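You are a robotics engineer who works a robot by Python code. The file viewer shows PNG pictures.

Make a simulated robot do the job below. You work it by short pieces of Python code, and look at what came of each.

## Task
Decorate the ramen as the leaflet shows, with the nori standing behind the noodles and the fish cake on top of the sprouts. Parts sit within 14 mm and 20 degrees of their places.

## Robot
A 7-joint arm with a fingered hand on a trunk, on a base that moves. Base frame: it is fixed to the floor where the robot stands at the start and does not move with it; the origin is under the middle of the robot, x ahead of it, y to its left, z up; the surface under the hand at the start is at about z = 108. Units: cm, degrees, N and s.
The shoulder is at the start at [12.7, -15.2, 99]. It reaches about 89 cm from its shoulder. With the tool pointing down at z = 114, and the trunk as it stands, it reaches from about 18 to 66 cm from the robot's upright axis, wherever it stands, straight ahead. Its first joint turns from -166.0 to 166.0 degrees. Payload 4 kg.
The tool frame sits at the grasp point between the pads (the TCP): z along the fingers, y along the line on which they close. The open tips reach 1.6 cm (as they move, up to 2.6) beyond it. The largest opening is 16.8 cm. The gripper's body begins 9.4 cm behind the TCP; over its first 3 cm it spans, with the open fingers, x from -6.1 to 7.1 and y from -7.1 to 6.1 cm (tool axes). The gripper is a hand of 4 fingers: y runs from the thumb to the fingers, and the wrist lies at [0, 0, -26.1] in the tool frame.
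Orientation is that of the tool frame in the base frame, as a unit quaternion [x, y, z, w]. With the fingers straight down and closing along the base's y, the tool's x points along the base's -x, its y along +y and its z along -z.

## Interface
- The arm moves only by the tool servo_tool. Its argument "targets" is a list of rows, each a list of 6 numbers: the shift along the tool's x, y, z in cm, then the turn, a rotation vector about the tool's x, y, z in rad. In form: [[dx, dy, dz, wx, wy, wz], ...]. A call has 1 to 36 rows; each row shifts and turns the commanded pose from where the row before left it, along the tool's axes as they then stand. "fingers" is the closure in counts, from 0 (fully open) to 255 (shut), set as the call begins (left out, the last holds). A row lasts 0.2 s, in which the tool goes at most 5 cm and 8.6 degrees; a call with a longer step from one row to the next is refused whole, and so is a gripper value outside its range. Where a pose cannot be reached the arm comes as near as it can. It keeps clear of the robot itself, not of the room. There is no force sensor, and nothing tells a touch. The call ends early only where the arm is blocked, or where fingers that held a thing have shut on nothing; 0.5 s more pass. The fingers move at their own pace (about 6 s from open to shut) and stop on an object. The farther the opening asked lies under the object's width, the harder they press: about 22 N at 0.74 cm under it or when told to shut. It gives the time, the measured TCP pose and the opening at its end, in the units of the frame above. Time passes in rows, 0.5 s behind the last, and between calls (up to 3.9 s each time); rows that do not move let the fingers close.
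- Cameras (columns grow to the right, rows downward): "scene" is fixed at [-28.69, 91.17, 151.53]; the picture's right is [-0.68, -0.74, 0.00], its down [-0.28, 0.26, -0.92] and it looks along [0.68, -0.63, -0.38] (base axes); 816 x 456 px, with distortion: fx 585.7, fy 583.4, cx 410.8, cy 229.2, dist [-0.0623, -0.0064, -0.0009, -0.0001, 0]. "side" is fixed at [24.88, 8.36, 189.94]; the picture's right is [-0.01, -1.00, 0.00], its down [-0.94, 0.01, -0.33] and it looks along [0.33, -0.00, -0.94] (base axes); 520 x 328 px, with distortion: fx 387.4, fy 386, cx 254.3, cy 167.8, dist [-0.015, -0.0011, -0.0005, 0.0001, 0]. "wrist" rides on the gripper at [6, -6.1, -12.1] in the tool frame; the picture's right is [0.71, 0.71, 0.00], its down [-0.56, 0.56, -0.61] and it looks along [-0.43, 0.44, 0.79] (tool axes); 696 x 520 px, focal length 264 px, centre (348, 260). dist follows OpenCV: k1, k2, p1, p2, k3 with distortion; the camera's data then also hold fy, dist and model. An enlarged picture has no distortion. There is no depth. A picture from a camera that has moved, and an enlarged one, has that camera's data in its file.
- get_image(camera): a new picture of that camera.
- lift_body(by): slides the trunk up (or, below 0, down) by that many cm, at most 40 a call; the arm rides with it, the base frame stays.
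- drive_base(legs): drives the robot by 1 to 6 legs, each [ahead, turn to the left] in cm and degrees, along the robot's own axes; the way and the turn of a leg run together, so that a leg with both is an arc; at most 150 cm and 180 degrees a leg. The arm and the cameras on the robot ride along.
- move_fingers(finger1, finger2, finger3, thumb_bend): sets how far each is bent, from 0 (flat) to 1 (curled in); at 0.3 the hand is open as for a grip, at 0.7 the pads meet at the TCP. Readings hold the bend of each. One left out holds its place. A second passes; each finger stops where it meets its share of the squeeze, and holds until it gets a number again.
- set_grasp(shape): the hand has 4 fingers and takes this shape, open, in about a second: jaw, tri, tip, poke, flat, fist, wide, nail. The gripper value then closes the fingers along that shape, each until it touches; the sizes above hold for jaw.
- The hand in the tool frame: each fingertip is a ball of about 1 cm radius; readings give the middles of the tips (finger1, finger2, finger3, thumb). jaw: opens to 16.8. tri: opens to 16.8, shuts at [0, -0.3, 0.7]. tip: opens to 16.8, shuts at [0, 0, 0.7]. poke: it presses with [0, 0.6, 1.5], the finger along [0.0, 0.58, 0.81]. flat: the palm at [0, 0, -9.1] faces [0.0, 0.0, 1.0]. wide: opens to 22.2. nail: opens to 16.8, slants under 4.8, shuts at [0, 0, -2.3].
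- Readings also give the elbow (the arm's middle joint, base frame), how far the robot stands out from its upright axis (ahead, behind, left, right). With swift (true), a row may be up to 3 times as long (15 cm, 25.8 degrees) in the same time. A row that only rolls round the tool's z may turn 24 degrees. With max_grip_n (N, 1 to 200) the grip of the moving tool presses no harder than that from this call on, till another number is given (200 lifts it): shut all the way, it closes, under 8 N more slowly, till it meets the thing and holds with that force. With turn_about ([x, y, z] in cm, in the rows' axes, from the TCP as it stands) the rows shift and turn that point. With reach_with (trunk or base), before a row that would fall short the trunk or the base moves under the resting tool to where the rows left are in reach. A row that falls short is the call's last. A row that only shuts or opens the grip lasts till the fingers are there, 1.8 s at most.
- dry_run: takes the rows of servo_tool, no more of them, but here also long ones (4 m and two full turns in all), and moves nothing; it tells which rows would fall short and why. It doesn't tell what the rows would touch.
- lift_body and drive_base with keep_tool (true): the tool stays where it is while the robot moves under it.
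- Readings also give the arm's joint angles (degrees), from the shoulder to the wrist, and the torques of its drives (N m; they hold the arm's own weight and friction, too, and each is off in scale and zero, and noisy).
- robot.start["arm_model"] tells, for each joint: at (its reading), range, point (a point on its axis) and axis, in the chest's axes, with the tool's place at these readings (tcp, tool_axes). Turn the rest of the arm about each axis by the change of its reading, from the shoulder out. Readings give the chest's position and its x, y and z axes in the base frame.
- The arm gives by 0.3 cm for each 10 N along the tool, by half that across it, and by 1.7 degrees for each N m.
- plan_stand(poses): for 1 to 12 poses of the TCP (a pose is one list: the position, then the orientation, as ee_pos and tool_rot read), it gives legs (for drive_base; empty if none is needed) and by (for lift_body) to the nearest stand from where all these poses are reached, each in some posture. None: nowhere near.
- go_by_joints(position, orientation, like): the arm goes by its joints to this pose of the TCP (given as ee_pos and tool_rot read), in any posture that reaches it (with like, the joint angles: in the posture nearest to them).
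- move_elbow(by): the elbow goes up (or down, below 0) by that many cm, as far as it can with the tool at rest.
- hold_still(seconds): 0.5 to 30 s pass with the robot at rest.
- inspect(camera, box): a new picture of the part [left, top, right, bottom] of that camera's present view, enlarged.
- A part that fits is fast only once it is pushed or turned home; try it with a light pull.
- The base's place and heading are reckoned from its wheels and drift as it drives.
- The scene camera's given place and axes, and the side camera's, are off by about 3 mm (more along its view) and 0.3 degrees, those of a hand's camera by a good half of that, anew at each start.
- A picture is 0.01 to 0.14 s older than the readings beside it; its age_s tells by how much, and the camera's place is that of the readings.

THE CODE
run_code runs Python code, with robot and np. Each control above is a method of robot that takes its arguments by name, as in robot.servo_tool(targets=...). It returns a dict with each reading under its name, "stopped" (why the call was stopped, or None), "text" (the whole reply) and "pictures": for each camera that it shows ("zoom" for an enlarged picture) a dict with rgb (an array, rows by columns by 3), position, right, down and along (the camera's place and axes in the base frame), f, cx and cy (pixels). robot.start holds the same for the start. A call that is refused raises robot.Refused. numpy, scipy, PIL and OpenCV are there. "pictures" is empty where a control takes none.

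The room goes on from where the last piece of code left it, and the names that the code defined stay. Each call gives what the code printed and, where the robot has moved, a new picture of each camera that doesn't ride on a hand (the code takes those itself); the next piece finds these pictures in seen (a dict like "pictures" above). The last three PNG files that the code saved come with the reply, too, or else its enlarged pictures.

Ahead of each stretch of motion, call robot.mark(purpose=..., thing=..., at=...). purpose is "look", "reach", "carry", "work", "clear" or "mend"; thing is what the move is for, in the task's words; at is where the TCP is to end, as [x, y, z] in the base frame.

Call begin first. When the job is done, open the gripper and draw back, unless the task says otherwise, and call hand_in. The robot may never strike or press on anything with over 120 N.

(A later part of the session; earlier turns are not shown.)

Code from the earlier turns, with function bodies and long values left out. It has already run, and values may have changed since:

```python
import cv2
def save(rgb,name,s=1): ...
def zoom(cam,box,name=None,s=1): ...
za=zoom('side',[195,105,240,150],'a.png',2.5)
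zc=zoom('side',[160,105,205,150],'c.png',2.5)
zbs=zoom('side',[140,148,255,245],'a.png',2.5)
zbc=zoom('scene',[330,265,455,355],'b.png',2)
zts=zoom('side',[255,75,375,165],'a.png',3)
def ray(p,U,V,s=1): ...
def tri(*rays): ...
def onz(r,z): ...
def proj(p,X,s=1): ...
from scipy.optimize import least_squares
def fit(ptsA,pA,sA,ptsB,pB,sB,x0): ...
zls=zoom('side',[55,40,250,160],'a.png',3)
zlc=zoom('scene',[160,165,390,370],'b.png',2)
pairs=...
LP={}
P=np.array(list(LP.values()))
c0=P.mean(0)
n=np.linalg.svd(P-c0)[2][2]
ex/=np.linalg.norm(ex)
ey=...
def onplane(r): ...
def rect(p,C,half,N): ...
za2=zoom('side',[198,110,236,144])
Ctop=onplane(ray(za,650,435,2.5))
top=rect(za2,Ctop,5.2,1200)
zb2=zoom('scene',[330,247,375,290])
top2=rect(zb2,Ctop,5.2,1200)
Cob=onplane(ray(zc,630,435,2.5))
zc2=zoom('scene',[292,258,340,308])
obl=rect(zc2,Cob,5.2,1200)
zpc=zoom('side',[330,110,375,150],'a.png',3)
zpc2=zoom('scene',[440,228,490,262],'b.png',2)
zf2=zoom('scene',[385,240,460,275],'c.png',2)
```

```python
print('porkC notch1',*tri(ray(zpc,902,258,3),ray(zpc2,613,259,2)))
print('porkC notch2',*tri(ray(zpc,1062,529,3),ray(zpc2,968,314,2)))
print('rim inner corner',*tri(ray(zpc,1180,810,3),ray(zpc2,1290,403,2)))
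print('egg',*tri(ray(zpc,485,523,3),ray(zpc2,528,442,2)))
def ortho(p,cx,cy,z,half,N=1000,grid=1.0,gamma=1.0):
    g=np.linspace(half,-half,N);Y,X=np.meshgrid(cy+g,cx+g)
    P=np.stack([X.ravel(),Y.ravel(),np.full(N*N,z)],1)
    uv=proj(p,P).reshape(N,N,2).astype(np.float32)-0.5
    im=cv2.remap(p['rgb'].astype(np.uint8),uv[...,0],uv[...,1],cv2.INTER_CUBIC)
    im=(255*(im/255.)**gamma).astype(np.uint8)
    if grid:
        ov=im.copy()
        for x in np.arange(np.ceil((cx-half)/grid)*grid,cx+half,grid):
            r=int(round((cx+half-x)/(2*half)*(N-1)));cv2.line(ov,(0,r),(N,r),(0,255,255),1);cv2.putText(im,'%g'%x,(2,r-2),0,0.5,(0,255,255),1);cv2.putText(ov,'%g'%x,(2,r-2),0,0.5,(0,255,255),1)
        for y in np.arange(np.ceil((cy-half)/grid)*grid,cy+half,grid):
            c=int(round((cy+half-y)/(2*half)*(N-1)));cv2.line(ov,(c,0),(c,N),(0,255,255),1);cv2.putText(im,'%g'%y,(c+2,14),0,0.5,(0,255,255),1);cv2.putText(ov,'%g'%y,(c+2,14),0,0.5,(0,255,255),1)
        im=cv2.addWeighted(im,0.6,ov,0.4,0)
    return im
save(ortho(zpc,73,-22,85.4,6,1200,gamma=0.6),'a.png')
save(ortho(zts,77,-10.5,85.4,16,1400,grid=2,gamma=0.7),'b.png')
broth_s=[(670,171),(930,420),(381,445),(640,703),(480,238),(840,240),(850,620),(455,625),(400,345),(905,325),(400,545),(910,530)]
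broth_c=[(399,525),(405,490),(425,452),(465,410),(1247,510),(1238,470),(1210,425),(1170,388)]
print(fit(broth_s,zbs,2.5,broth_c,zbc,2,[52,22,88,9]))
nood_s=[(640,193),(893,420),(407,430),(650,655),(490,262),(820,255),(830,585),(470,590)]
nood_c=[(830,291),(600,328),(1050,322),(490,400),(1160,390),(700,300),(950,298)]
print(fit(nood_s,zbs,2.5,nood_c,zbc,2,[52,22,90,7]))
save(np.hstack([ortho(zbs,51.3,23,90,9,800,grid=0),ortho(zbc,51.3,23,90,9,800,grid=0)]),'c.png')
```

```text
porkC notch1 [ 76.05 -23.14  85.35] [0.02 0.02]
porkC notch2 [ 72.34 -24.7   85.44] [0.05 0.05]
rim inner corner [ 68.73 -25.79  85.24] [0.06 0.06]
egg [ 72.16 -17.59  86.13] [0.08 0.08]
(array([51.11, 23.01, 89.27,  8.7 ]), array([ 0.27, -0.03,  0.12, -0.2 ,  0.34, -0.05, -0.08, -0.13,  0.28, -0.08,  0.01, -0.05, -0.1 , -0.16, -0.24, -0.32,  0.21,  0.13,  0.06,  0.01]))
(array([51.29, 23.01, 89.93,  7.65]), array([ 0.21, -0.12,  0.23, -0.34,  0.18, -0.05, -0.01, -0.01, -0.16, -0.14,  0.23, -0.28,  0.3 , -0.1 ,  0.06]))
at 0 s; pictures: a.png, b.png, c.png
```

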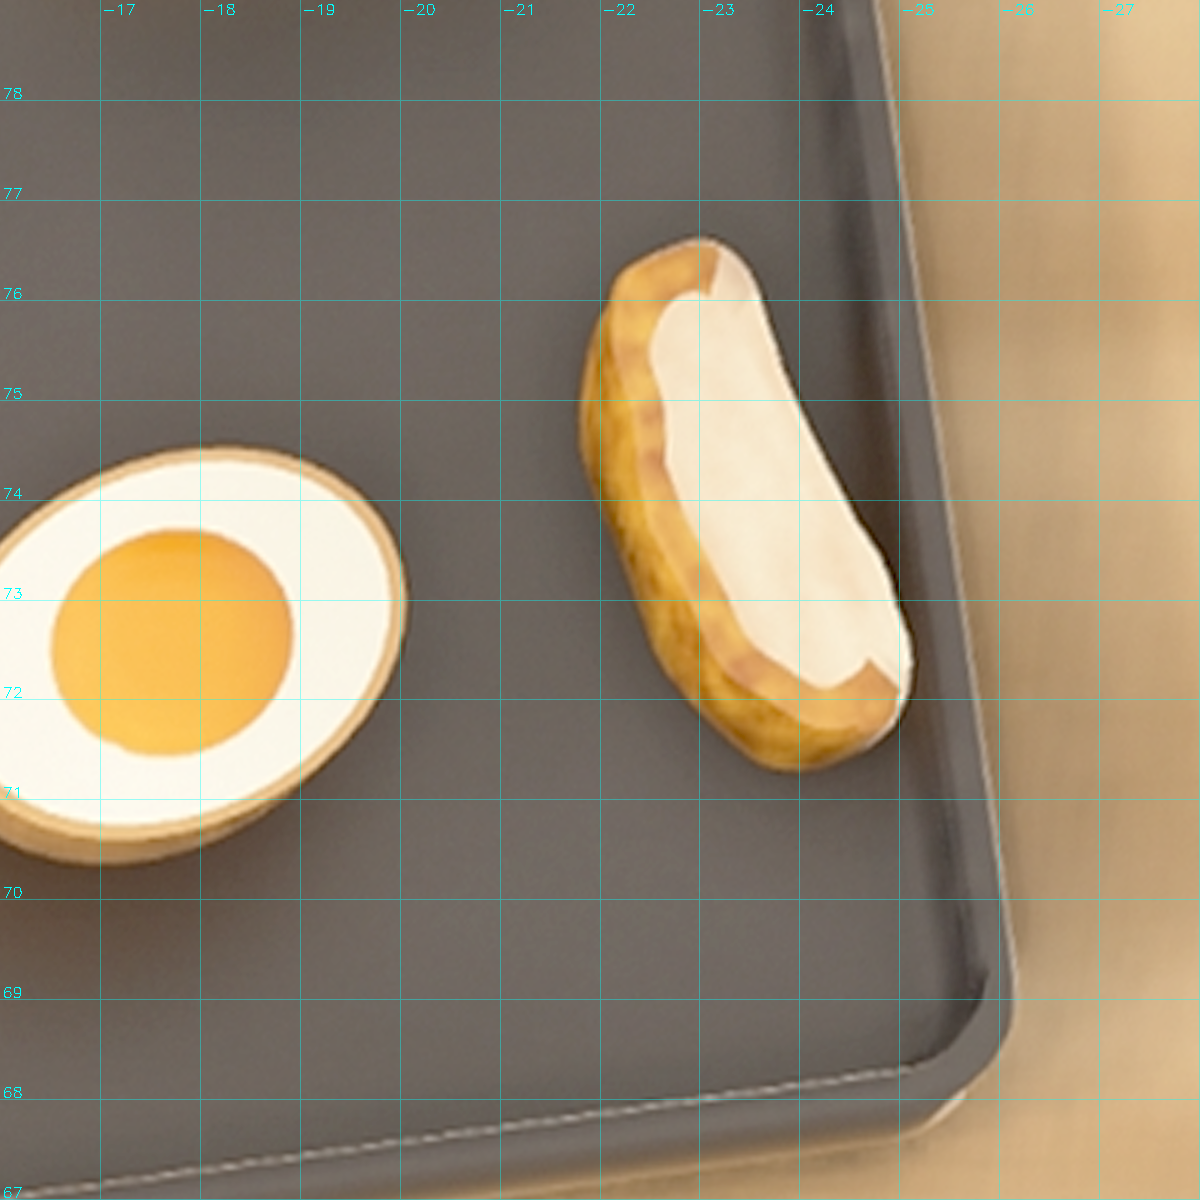

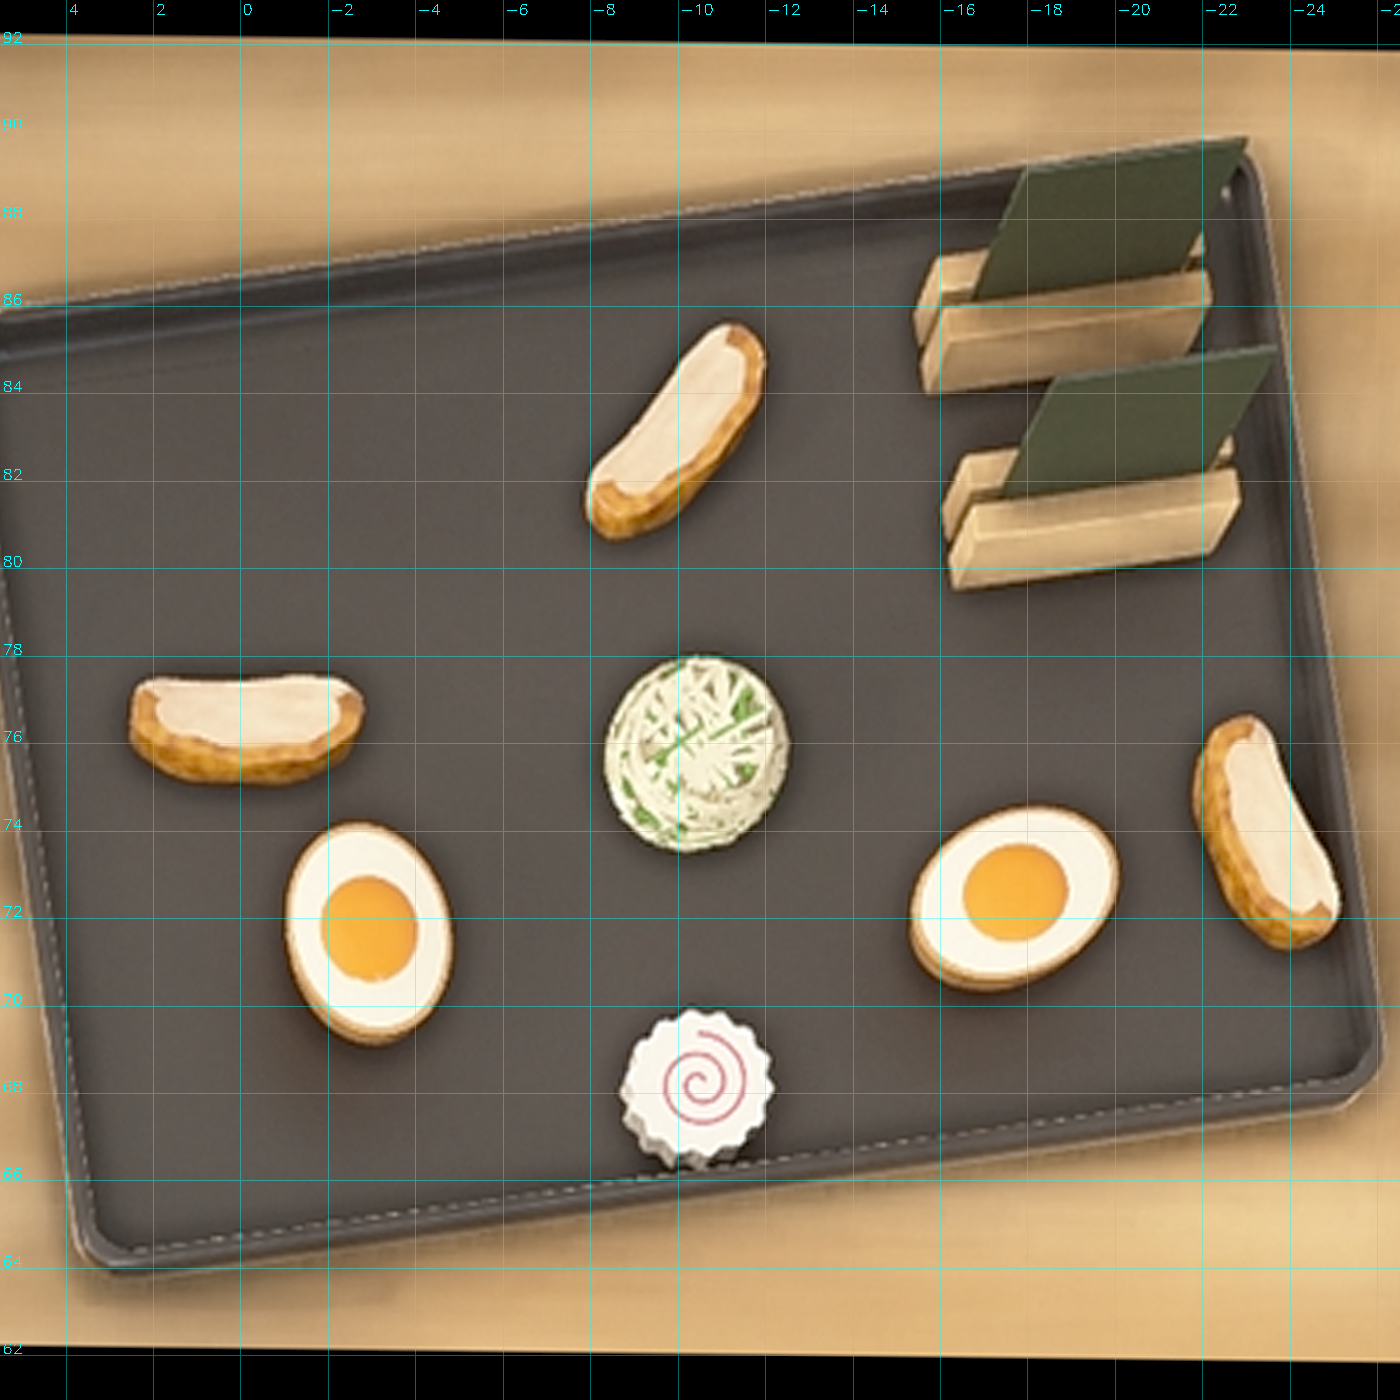

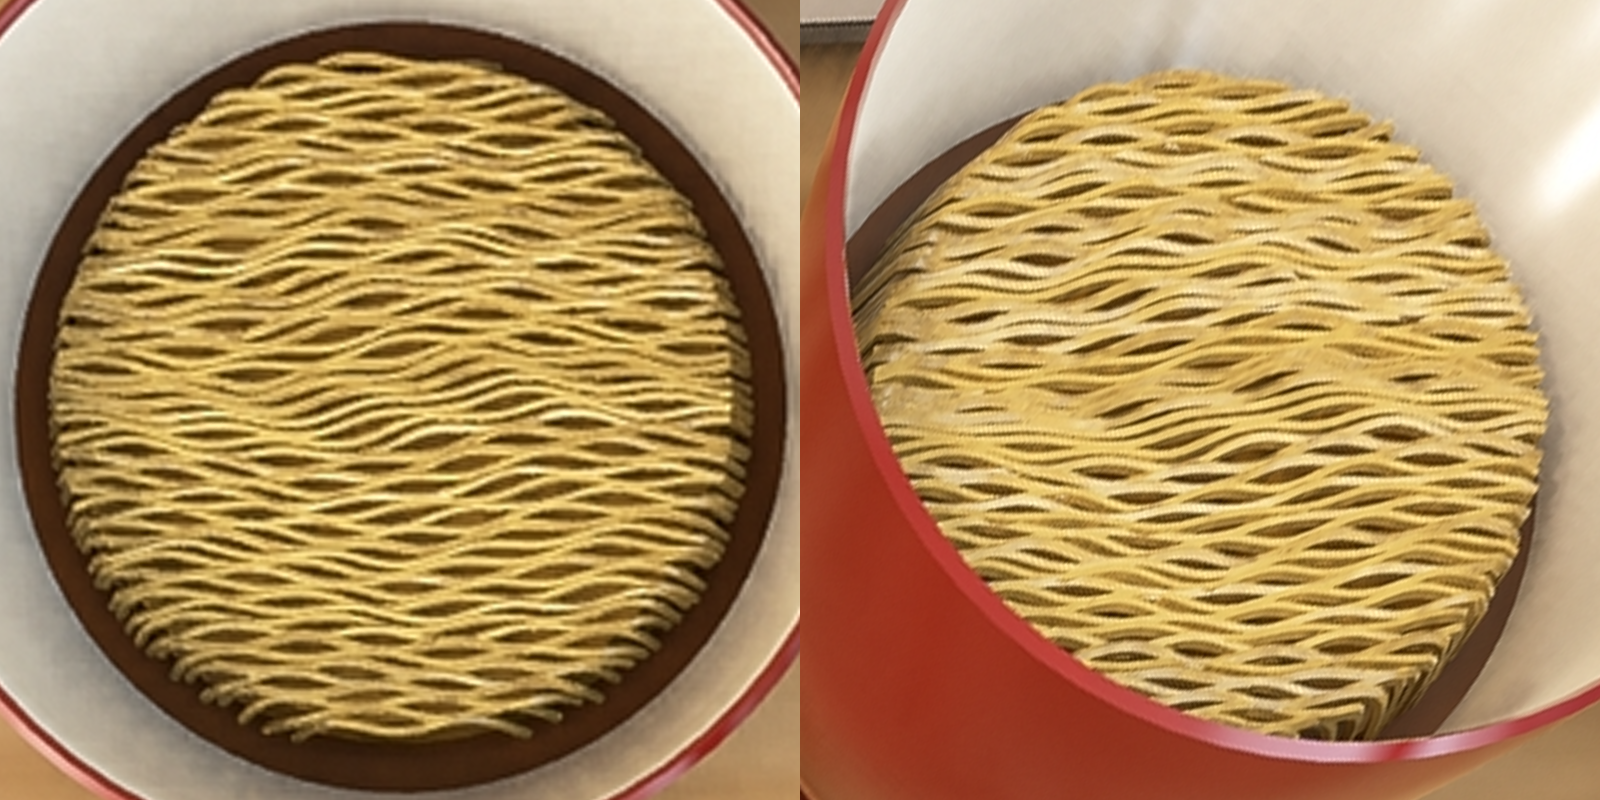

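```python
from scipy.spatial.transform import Rotation as Rot, Slerp
def Rdown(psi):
    a=np.radians(psi);y=np.array([np.cos(a),np.sin(a),0]);z=np.array([0,0,-1.]);return np.stack([np.cross(y,z),y,z],1)
def lean(R,az,ang):
    "lean the wrist toward azimuth az by ang"
    a=np.radians(az);ax=np.array([-np.sin(a),np.cos(a),0]);return Rot.from_rotvec(ax*np.radians(ang)).as_matrix()@R
def pose(p,R): return [float(v) for v in p]+[float(v) for v in Rot.from_matrix(R).as_quat()]
def dirv(a): a=np.radians(a);return np.array([np.cos(a),np.sin(a),0])
BC=np.array([51.3,23.0,0])
key={'noriN':([81.2,-19.5,90.9],Rdown(8)),'noriF':([85.7,-18.9,90.9],Rdown(8)),'noriFup':([85.7,-18.9,97],Rdown(8)),
'nL':(BC+11*dirv(22)+[0,0,94.5],lean(Rdown(22),22,24)),'nR':(BC+11*dirv(-18)+[0,0,94.5],lean(Rdown(-18),-18,24)),
'pB':([83.2,-10,86.3],Rdown(49)),'pC':([74.2,-23.6,86.6],lean(Rdown(23),113,8)),'pA':([76.6,-0.1,86.3],Rdown(0)),
'p2':([51.4,28,92.5],Rdown(-87)),'e2':([47.7,19,92.5],Rdown(-40))}
r=robot.plan_stand(poses=[pose(*v) for v in key.values()]);print(r['text'])
for k,v in key.items(): print(k,robot.plan_stand(poses=[pose(*v)])['text'])
```

```text
legs: None
by: None
noriN legs: None
by: None
noriF legs: None
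by: None
noriFup legs: None
by: None
nL legs: [[0.0, 78.7], [38.24, 0.0], [0.0, -78.7]]
by: 0.0
nR legs: [[0.0, 71.6], [23.72, 0.0], [0.0, -71.6]]
by: 0.0
pB legs: None
by: None
pC legs: [[7.5, 0.0]]
by: 0.0
pA legs: [[0.0, 45.0], [10.61, 0.0], [0.0, -45.0]]
by: 0.0
p2 legs: [[0.0, 63.4], [16.77, 0.0], [0.0, -63.4]]
by: 0.0
e2 legs: [[7.5, 0.0]]
by: 0.0
at 0 s; pictures: scene, side
```

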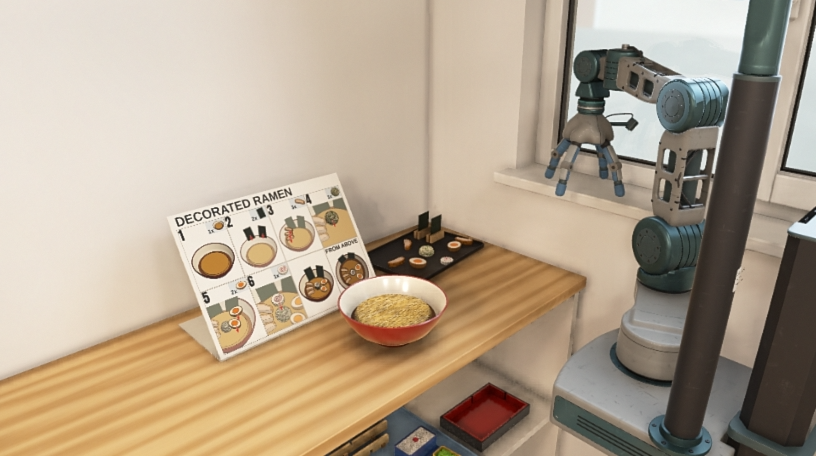

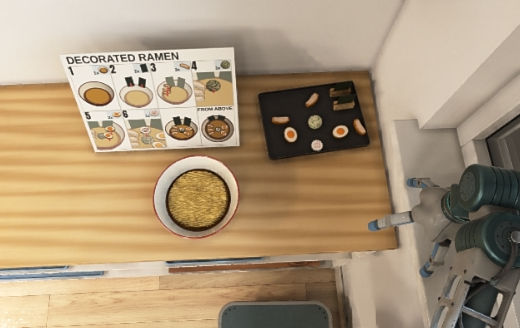

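```python
zbase=zoom('side',[150,230,420,328],'a.png',3)
zbase2=zoom('scene',[480,240,816,456],'b.png',2)
zh=zoom('scene',[530,30,740,210],'c.png',2)
```

```text
at 0 s; pictures: a.png, b.png, c.png
```

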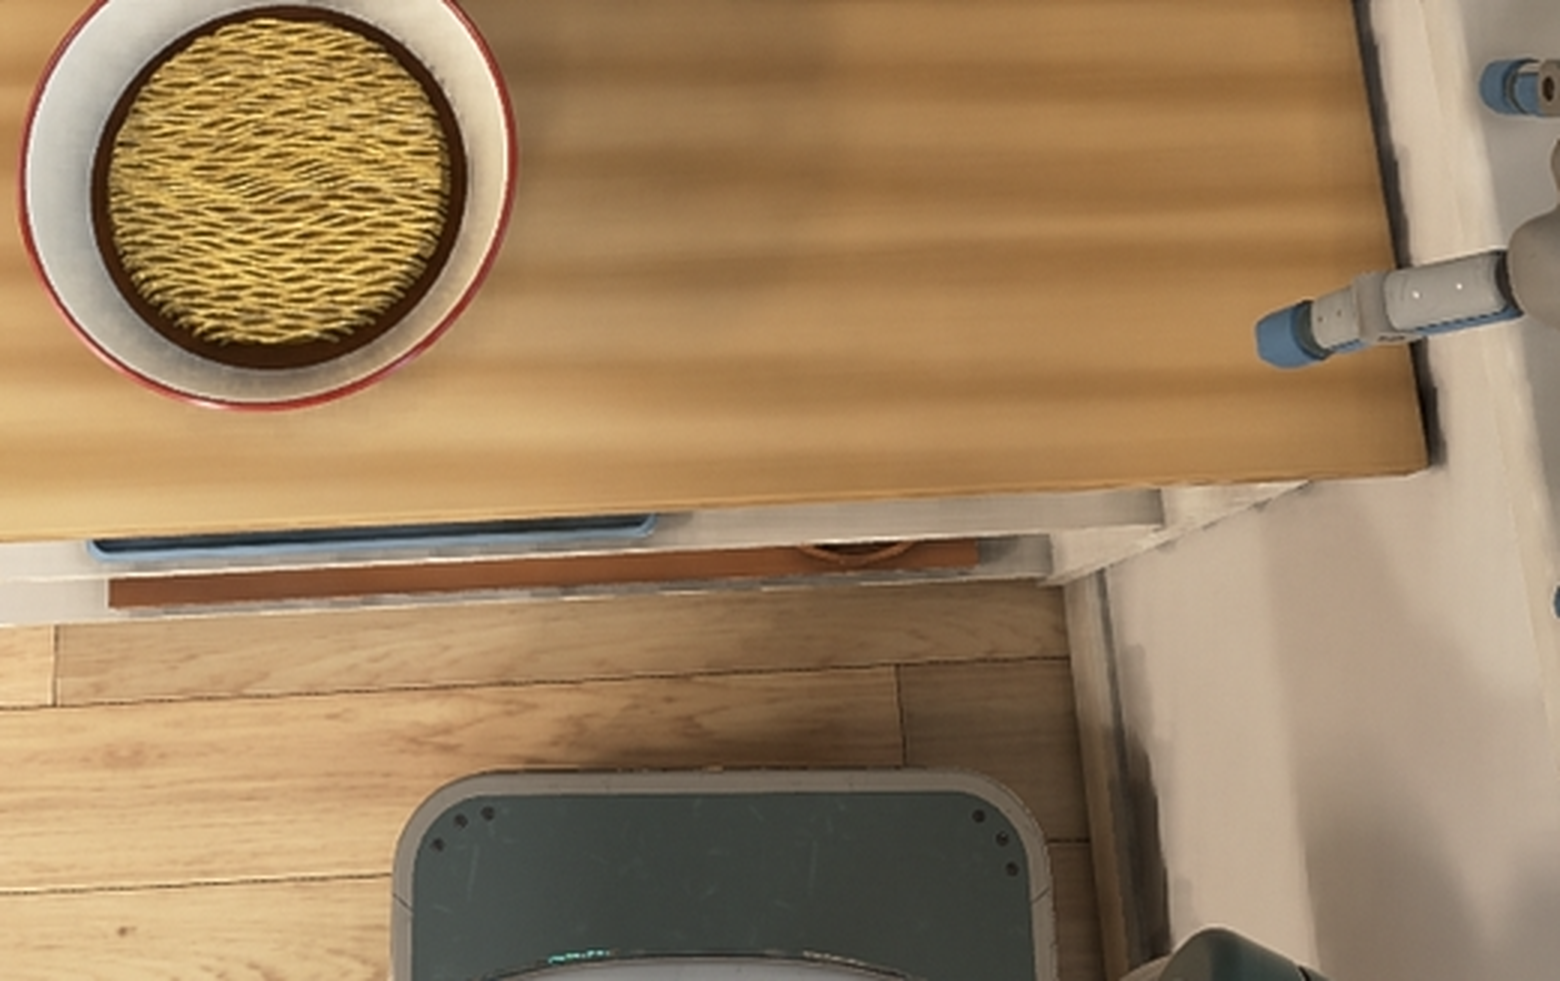

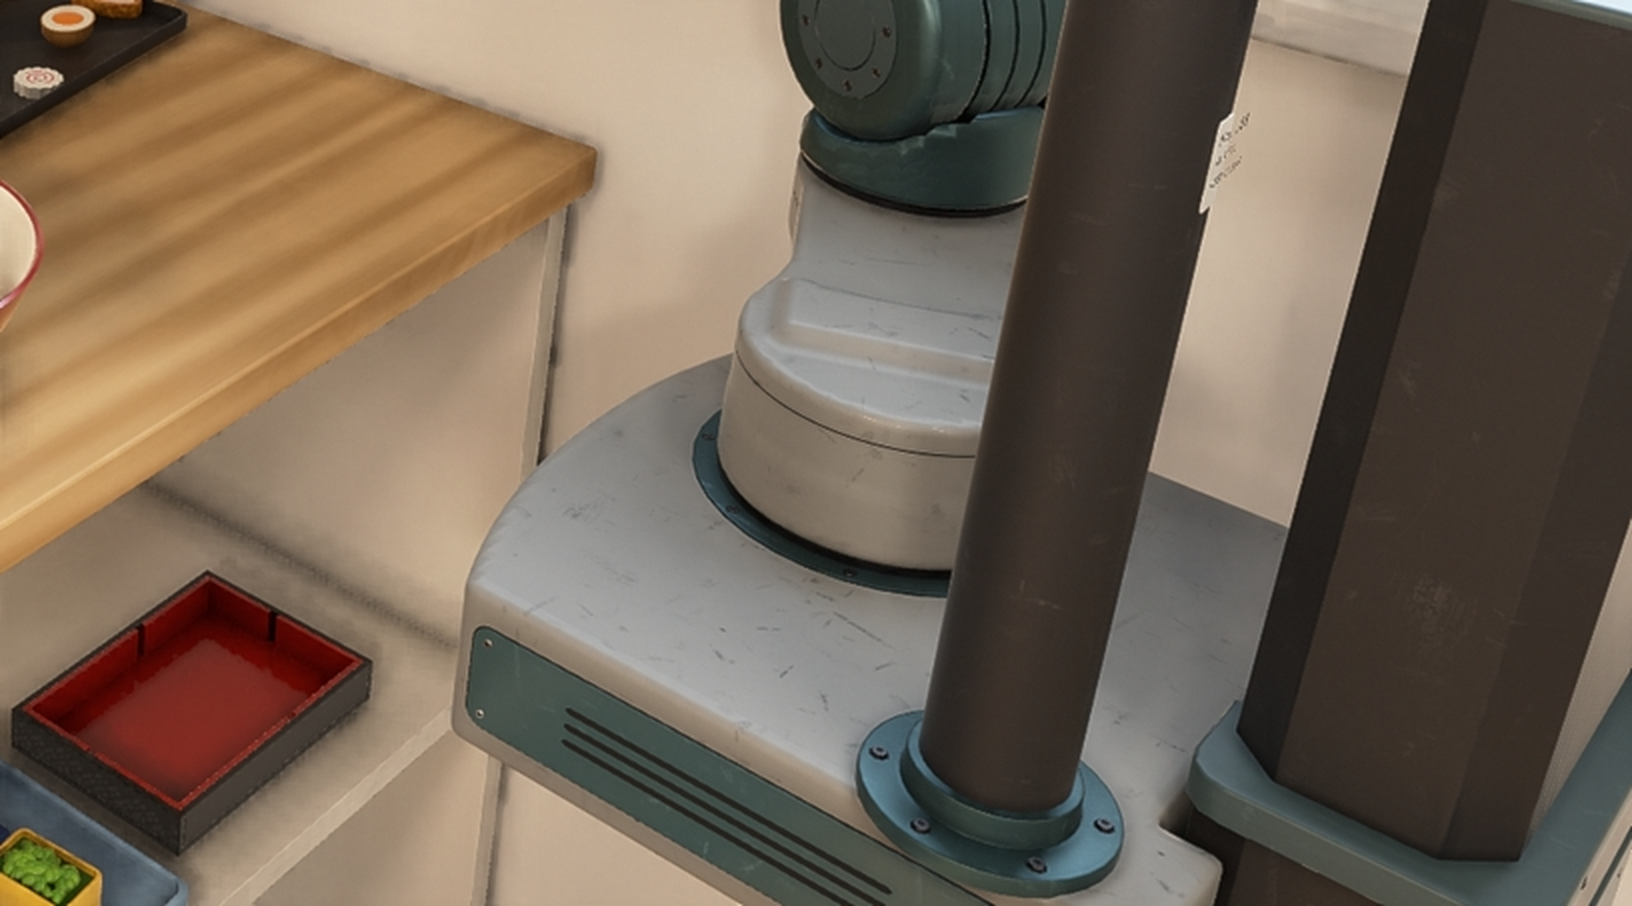

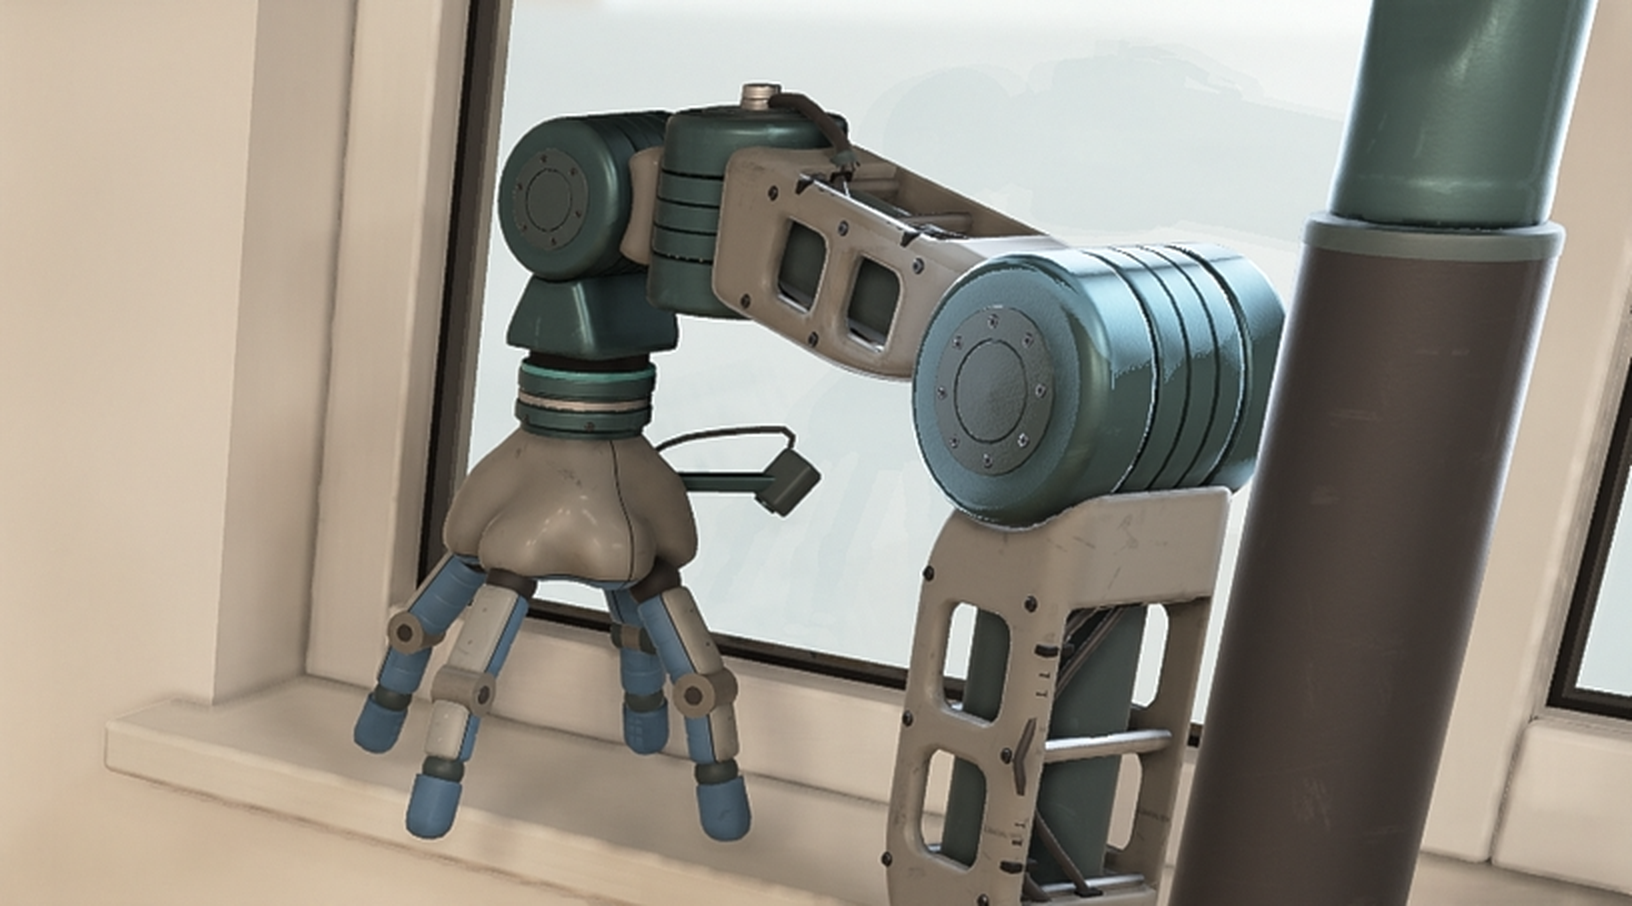

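```python
print('base front',onz(ray(zbase,720,768,3),25),'cab bottom',onz(ray(zbase,400,610,3),5),onz(ray(zbase,1045,582,3),5),'shelf',onz(ray(zbase,400,563,3),45),'table',onz(ray(zbase,400,520,3),84),'chest',onz(ray(zbase,720,955,3),80))
AM=robot.start['arm_model'];Q0=np.array(AM['at']);PT=np.array(AM['point']);AX=np.array(AM['axis']);AX/=np.linalg.norm(AX,axis=1)[:,None];RG=np.array(AM['range'])
def fk(q,chest=np.array([0.13,0.04,107.02]),Rc=np.eye(3)):
    R=np.eye(3);t=np.zeros(3);pts=[];axs=[]
    for i in range(7):
        pts.append(Rc@(R@PT[i]+t)+chest);axs.append(Rc@R@AX[i])
        Ri=Rot.from_rotvec(AX[i]*np.radians(q[i]-Q0[i])).as_matrix()
        t=t+R@(PT[i]-Ri@PT[i]);R=R@Ri
    return Rc@(R@np.array(AM['tcp'])+t)+chest,Rc@R@np.array(AM['tool_axes']).T,np.array(pts),np.array(axs)
def ik(p,R,q0,chest,w=0.002):
    def res(q):
        a,B,_,_=fk(q,chest)
        return np.concatenate([a-p,30*Rot.from_matrix(B@R.T).as_rotvec(),w*(q-q0)])
    r=least_squares(res,np.clip(q0,RG[:,0]+.1,RG[:,1]-.1),bounds=(RG[:,0],RG[:,1]))
    return r.x,np.linalg.norm(r.fun[:6])
for d in (0,8,10,11):
  for dz in (0,3.5):
    print('drive',d,dz)
    for k,(p,R) in key.items():
        q,e=ik(np.array(p),R,np.array([10,0,50,50,0,80,0.]),np.array([0.13+d,0.04,107.02+dz]))
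        print('  ',k,q.round(0),round(e,2))
```

```text
base front [25.52  0.07 25.  ] cab bottom [37.91 24.42  5.  ] [ 39.46 -27.56   5.  ] shelf [37.97 21.   45.  ] table [36.4  17.63 84.  ] chest [17.26  3.08 80.  ]
drive 0 0
   noriN [ 15.  -0.  73.  15.  -0.  86. -23.] 4.87
   noriF [ 13.  -0.  73.  15.  -0.  82. -21.] 8.02
   noriFup [ 13.  -0.  68.  15.  -0.  86. -21.] 8.96
   nL [-26.  -0.  68.  20.   4. 115.   0.] 1.21
   nR [-14.   8.  47.  63. -66.  80.  88.] 4.44
   pB [  7.  -0.  77.  15.  -0.  82. -56.] 4.54
   pC [ 17.  -2.  62.  43.  18.  69. -55.] 0.0
   pA [ 3. -3. 64. 39. -0. 77.  1.] 0.0
   p2 [-39.  10.  16. 107.  -0.  57. 115.] 0.0
   e2 [-26.   2.   1. 126.  -0.  53.  64.] 0.0
drive 0 3.5
   noriN [ 15.  -0.  76.  15.  -0.  83. -23.] 4.51
   noriF [ 13.  -0.  76.  15.  -0.  79. -21.] 7.68
   noriFup [ 13.  -0.  71.  15.  -0.  84. -21.] 8.37
   nL [-26.  -0.  74.  15.   4. 114.   0.] 0.68
   nR [-14.   8.  52.  61. -63.  80.  85.] 3.2
   pB [  7.  -0.  81.  15.  -0.  79. -56.] 4.39
   pC [ 17.  -3.  64.  46.  15.  64. -51.] 0.0
   pA [ 3. -4. 67. 41. -0. 72.  1.] 0.0
   p2 [-39.  11.  20. 109.  -0.  51. 115.] 0.0
   e2 [-26.   2.   6. 129.  -0.  45.  64.] 0.0
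drive 8 0
   noriN [ 17.  -0.  59.  38.  -0.  82. -24.] 0.0
   noriF [ 15.  -0.  72.  15.  -0.  90. -23.] 2.24
   noriFup [ 15.  -0.  66.  15.  -0.  95. -23.] 3.28
   nL [-39.  12.  44.  63.  20.  97. -15.] 0.0
   nR [-14.   7.  42.  71. -79.  80. 102.] 0.27
   pB [ 14.  -8.  61.  44.  -0.  75. -55.] 0.0
   pC [ 22.  -5.  40.  83.  10.  52. -48.] 0.0
   pA [ 6. -8. 41. 81. -0. 58.  2.] 0.0
   p2 [-48.  18.   4. 123.  -0.  53. 118.] 0.0
   e2 [-36.  12. -13. 141.  -0.  52.  64.] 0.0
drive 8 3.5
   noriN [ 17.  -1.  60.  43.  -0.  76. -24.] 0.0
   noriF [ 15.  -0.  76.  15.  -0.  87. -23.] 1.86
   noriFup [ 15.  -0.  70.  15.  -0.  92. -23.] 2.63
   nL [-46.  25.  47.  65.  -9.  92.   9.] 0.01
   nR [-18.  10.  37.  85. -46.  76.  69.] 0.0
   pB [ 14.  -8.  64.  46.  -0.  70. -55.] 0.0
   pC [ 22.  -5.  44.  84.   9.  47. -46.] 0.0
   pA [ 6. -8. 44. 82. -0. 53.  2.] 0.0
   p2 [-49.  18.   9. 126.  -0.  46. 118.] 0.0
   e2 [-36.  12.  -8. 145.  -0.  43.  64.] 0.0
drive 10 0
   noriN [ 17.  -1.  51.  53.  -0.  76. -25.] 0.0
   noriF [ 15.  -0.  72.  15.  -0.  92. -23.] 0.8
   noriFup [ 15.  -0.  66.  15.   0.  97. -23.] 1.87
   nL [-50.  25.  41.  68.  11.  95.  -9.] 0.0
   nR [-18.  10.  32.  86. -57.  78.  79.] 0.01
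   pB [ 16. -11.  54.  57.  -0.  69. -55.] 0.0
   pC [ 23.  -6.  36.  90.   9.  49. -47.] 0.0
   pA [ 6. -8. 37. 89. -0. 55.  2.] 0.0
   p2 [-51.  20.   1. 126.  -0.  52. 118.] 0.0
   e2 [-39.  15. -17. 145.  -0.  53.  64.] 0.0
drive 10 3.5
   noriN [ 17.  -1.  53.  56.  -0.  70. -25.] 0.0
   noriF [ 15.  -0.  75.  15.  -0.  89. -23.] 0.41
   noriFup [ 15.  -0.  69.  15.  -0.  94. -23.] 1.19
   nL [-33.   8.  41.  76. -21.  87.  23.] 0.0
   nR [-19.  10.  32.  93. -39.  73.  63.] 0.0
   pB [ 17. -11.  58.  58.  -0.  64. -55.] 0.0
   pC [ 23.  -6.  40.  91.   9.  44. -46.] 0.0
   pA [ 6. -8. 41. 90. -0. 50.  2.] 0.0
   p2 [-51.  20.   6. 129.  -0.  45. 118.] 0.0
   e2 [-17. -25. -10. 147.  -0.  43.  82.] 0.0
drive 11 0
   noriN [ 17.  -1.  48.  59.  -0.  73. -25.] 0.0
   noriF [ 15.  -0.  71.  16.  -0.  93. -23.] 0.08
   noriFup [ 15.  -0.  66.  15.   0.  98. -23.] 1.16
   nL [-53.  30.  40.  71.   3.  94.  -3.] 0.0
   nR [-19.  11.  29.  91. -51.  77.  74.] 0.0
   pB [ 17. -12.  52.  62.  -0.  67. -55.] 0.0
   pC [ 23.  -6.  34.  93.   9.  48. -47.] 0.0
   pA [ 6. -8. 35. 92. -0. 53.  2.] 0.0
   p2 [-52.  21.  -0. 128.  -0.  52. 119.] 0.0
   e2 [-30.  -4. -20. 147.  -0.  53.  74.] 0.01
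drive 11 3.5
   noriN [ 18.  -1.  50.  62.  -0.  68. -25.] 0.0
   noriF [ 16.  -0.  68.  29.  -0.  83. -23.] 0.0
   noriFup [ 15.  -0.  69.  15.   0.  95. -23.] 0.48
   nL [-30.   4.  39.  79. -21.  85.  25.] 0.0
   nR [-19.  10.  30.  96. -37.  72.  61.] 0.0
   pB [ 18. -12.  55.  63.  -0.  62. -55.] 0.0
   pC [ 24.  -6.  38.  94.   8.  42. -46.] 0.0
   pA [ 6. -9. 39. 93. -0. 48.  2.] 0.0
   p2 [-53.  21.   4. 131.  -0.  45. 118.] 0.0
   e2 [-12. -35. -10. 147.  -0.  43.  87.] 0.0
at 0 s; pictures: none, as the robot has not moved
```

```python
S=dict(robot.start)
def upd(r):
    global S
    S.update({k:v for k,v in r.items() if k!='pictures'})
    return r
def cur(): return np.array(S['ee_pos'],float),Rot.from_quat(S['tool_rot']).as_matrix()
def R6(v): return Rot.from_rotvec(np.radians([-v[5],v[4],0])).as_matrix()@Rdown(v[3])
def v6(p,R,near=0):
    u=-R[:,2];ang=np.degrees(np.arccos(np.clip(u[2],-1,1)));h=np.hypot(u[0],u[1])
    l=u[:2]/h*ang if h>1e-9 else np.zeros(2)
    T=Rot.from_rotvec(np.radians([-l[1],l[0],0])).as_matrix().T@R
    psi=np.degrees(np.arctan2(T[1,1],T[0,1]));psi+=360*round((near-psi)/360)
    return np.array([*p,psi,*l])
def dense(W,rad):
    W=[np.array(w,float) for w in W];out=[W[0]]
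    def L(a,b): return max(np.linalg.norm(b[:3]-a[:3]),1e-6)
    def line(a,b): return [a+(b-a)*t for t in np.linspace(0,1,40)[1:]]
    last=W[0]
    for i in range(1,len(W)-1):
        r=rad[i-1] if hasattr(rad,'__len__') else rad
        a=W[i]+(W[i-1]-W[i])*min(0.5 if i>1 else 0.9,r/L(W[i-1],W[i]));b=W[i]+(W[i+1]-W[i])*min(0.5 if i<len(W)-2 else 0.9,r/L(W[i],W[i+1]))
        out+=line(last,a)+[(1-t)**2*a+2*t*(1-t)*W[i]+t*t*b for t in np.linspace(0,1,30)[1:]];last=b
    return np.array(out+line(last,W[-1]))
def plan(W,rad=5,v=4.0,w=8.0,ramp=3,ramp_end=None,start=None,near=None):
    if start is None:
        q=S['joint angles'];start=v6(*cur(),near=-(q[0]+q[1]+q[4]+q[6]) if near is None else near)
    D=dense([start]+list(W),rad)
    d=np.diff(D,axis=0);c=np.maximum(np.linalg.norm(d[:,:3],axis=1)/v,np.linalg.norm(d[:,3:],axis=1)/w)+1e-9
    s=np.r_[0,np.cumsum(c)];re=ramp if ramp_end is None else ramp_end
    n=1
    while True:
        k=np.arange(n);vel=np.minimum(1,np.minimum((k+0.7)/ramp,(n-k-0.5)/re))
        if vel.sum()>=s[-1]:break
        n+=1
    t=np.cumsum(vel)/vel.sum()*s[-1]
    V=np.vstack([start,np.stack([np.interp(t,s,D[:,j]) for j in range(6)],1)])
    return V
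def rows_of(V):
    o=[]
    for a,b in zip(V[:-1],V[1:]):
        Ra,Rb=R6(a),R6(b)
        o.append([float(x) for x in np.r_[Ra.T@(b[:3]-a[:3]),Rot.from_matrix(Ra.T@Rb).as_rotvec()]])
    return o
def status():
    q=S['joint angles'];print('t',S['time_s'],'pose',v6(*cur(),near=-(q[0]+q[1]+q[4]+q[6])),'gap',S['finger_gap'],S['shape'],'bend',S['bend'],'stopped',S['stopped']);print('  q',q,'tips',S['fingertips'],'chest',S['chest position'],'base',S['robot x, y, heading'])
def run(V,**kw):
    R=rows_of(V)
    for i in range(0,len(R),36):
        r=upd(robot.servo_tool(targets=R[i:i+36],**kw));kw={}
        if r['stopped']: print('STOPPED',r['text']);break
    status();return r
d=9
sh=np.array([d,0,0,0,0,0])
NN=np.array([81.21,-19.49,90.9,8,0,0]);NF=v6([85.68,-18.68,90.85],lean(Rdown(8),98,15))
nL=v6(BC+11*dirv(22)+[0,0,94.7],lean(Rdown(22),22,24));nR=v6(BC+11*dirv(-18)+[0,0,94.7],lean(lean(Rdown(-18),72,15),-18,24))
up=lambda v,h: np.array(v)+[0,0,h,0,0,0]
seq=[np.array([58,-15,111,60,0,0]),up(NN,8),NN,up(NN,8),up(nL,8),nL,up(nL,8),up(NF,6),NF,up(NF,6),up(nR,8),nR,up(nR,8),np.array([47.7,19,92.5,-40,0,0]),np.array([83.2,-10,95,49,0,0]),np.array([83.2,-10,86.3,49,0,0])]
V=np.array([v6(*cur(),near=90)]+[s-sh for s in seq])
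r=robot.dry_run(targets=rows_of(V));print(r.keys());print(r['text'])
for s in seq: print(*ik(s[:3],R6(s),np.array([10,0,50,50,0,80,0.]),np.array([0.13+d,0.04,107.02])))
```

```text
dict_keys(['stopped', 'text', 'would fall short', 'fingertips at the last pose, as now bent (base frame)', 'pictures'])
would fall short: row 8, 9, 10, 11 (row 8: joint 4 at its end (1 is at the shoulder); short by 9.0 cm and 5.0 degrees; another posture of the arm reaches the last pose; with reach_with the robot looks for a place from which the rows are in reach)
fingertips at the last pose, as now bent (base frame): [[67.2, -3.9, 85.6], [80.3, -3.0, 85.6], [81.2, -16.1, 85.6], [68.1, -17.0, 85.6]]
[ 28.64  -5.79  -4.18  94.12 -36.69  90.04 -46.16] 0.022981727577004715
[ 16.57  -0.14  60.67  19.9    0.02  99.4  -24.45] 0.011264685991671486
[ 16.88  -0.55  54.91  46.58  -0.02  78.5  -24.32] 0.0007528925684024509
[ 16.57  -0.14  60.67  19.9    0.02  99.4  -24.45] 0.011264685991671486
[-18.23 -16.77  39.34  54.89  15.61 109.89  -2.81] 0.00047235225397834833
[-44.44  18.26  42.42  65.78  16.5   95.98 -12.6 ] 0.003197315771924903
[-18.23 -16.77  39.34  54.89  15.61 109.89  -2.81] 0.00047235225397834833
[  6.56  -1.27  54.8   39.22  48.34  71.64 -61.78] 3.2846281776783286
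[  7.25  -2.13  62.8   35.36  45.56  70.08 -58.  ] 1.757423158994965
[  6.56  -1.27  54.8   39.22  48.34  71.64 -61.78] 3.2846281776783286
[-12.68 -14.38  34.52  64.49  16.74 109.32  24.66] 0.0004001885071061429
[-32.93  11.46  39.44  72.99  27.61  96.19   8.08] 0.002164635914741809
[-12.68 -14.38  34.52  64.49  16.74 109.32  24.66] 0.0004001885071061429
[-37.72  13.35 -15.41 143.13  -0.    52.27  64.36] 0.0020854428653730044
[ 13.55  -6.76  54.74  38.74  -0.24  86.51 -55.55] 0.005935005716301435
[ 15.38  -9.2   57.6   50.88  -0.01  71.52 -55.17] 0.001044412893262621
at 0 s; pictures: scene, side
```

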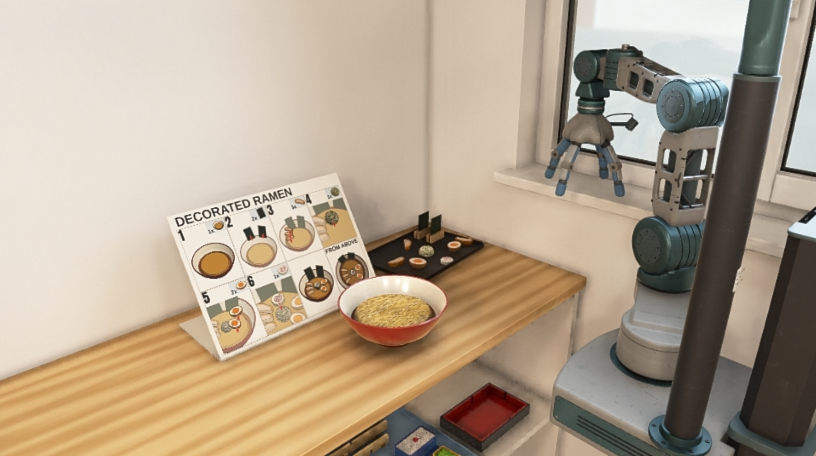

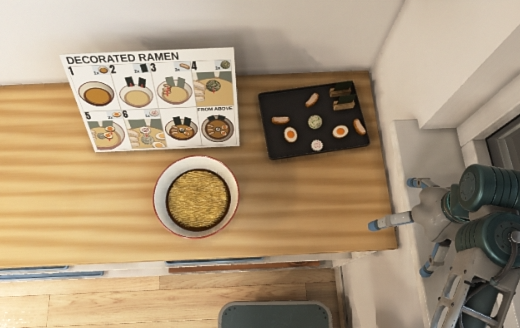

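```python
zs=zoom('scene',[570,200,760,400]);im=cv2.resize(zs['rgb'].astype(np.uint8),None,fx=2,fy=2,interpolation=cv2.INTER_CUBIC)
def circ(im,p,c,r,s,col=(255,0,0)):
    a=np.linspace(0,2*np.pi,90);P=np.array(c)+r*np.stack([np.cos(a),np.sin(a),0*a],1)
    cv2.polylines(im,[(proj(p,P,s)*16).astype(np.int32)],True,col,1,cv2.LINE_AA,4)
for z in (84,88,91): circ(im,zs,[6.13,0.04,z],7.5,2)
for z in (91,99): circ(im,zs,[12.83,-15.14,z],6.5,2,(0,0,255))
save(im,'a.png')
zw=zoom('wrist',[520,0,696,260],'b.png',2)
for a in [(697,450),(720,455),(740,340)]:
    print(tri(ray(zbase2,*a,2),(np.array([6.13,0.04,0]),np.array([0,0,1.]))))
for a in [(800,150),(790,230),(790,270)]:
    print(tri(ray(zbase2,*a,2),(np.array([12.83,-15.14,0]),np.array([0,0,1.]))))
```

```text
(array([ 9.42,  1.59, 89.99]), array([3.64, 3.64]))
(array([ 8.98,  1.34, 89.94]), array([3.13, 3.13]))
(array([ 8.95,  1.33, 96.07]), array([3.1, 3.1]))
(array([ 15.14, -14.12,  98.02]), array([2.52, 2.52]))
(array([ 15.07, -14.15,  93.47]), array([2.45, 2.45]))
(array([ 14.93, -14.22,  91.2 ]), array([2.29, 2.29]))
at 0 s; pictures: a.png, b.png
```

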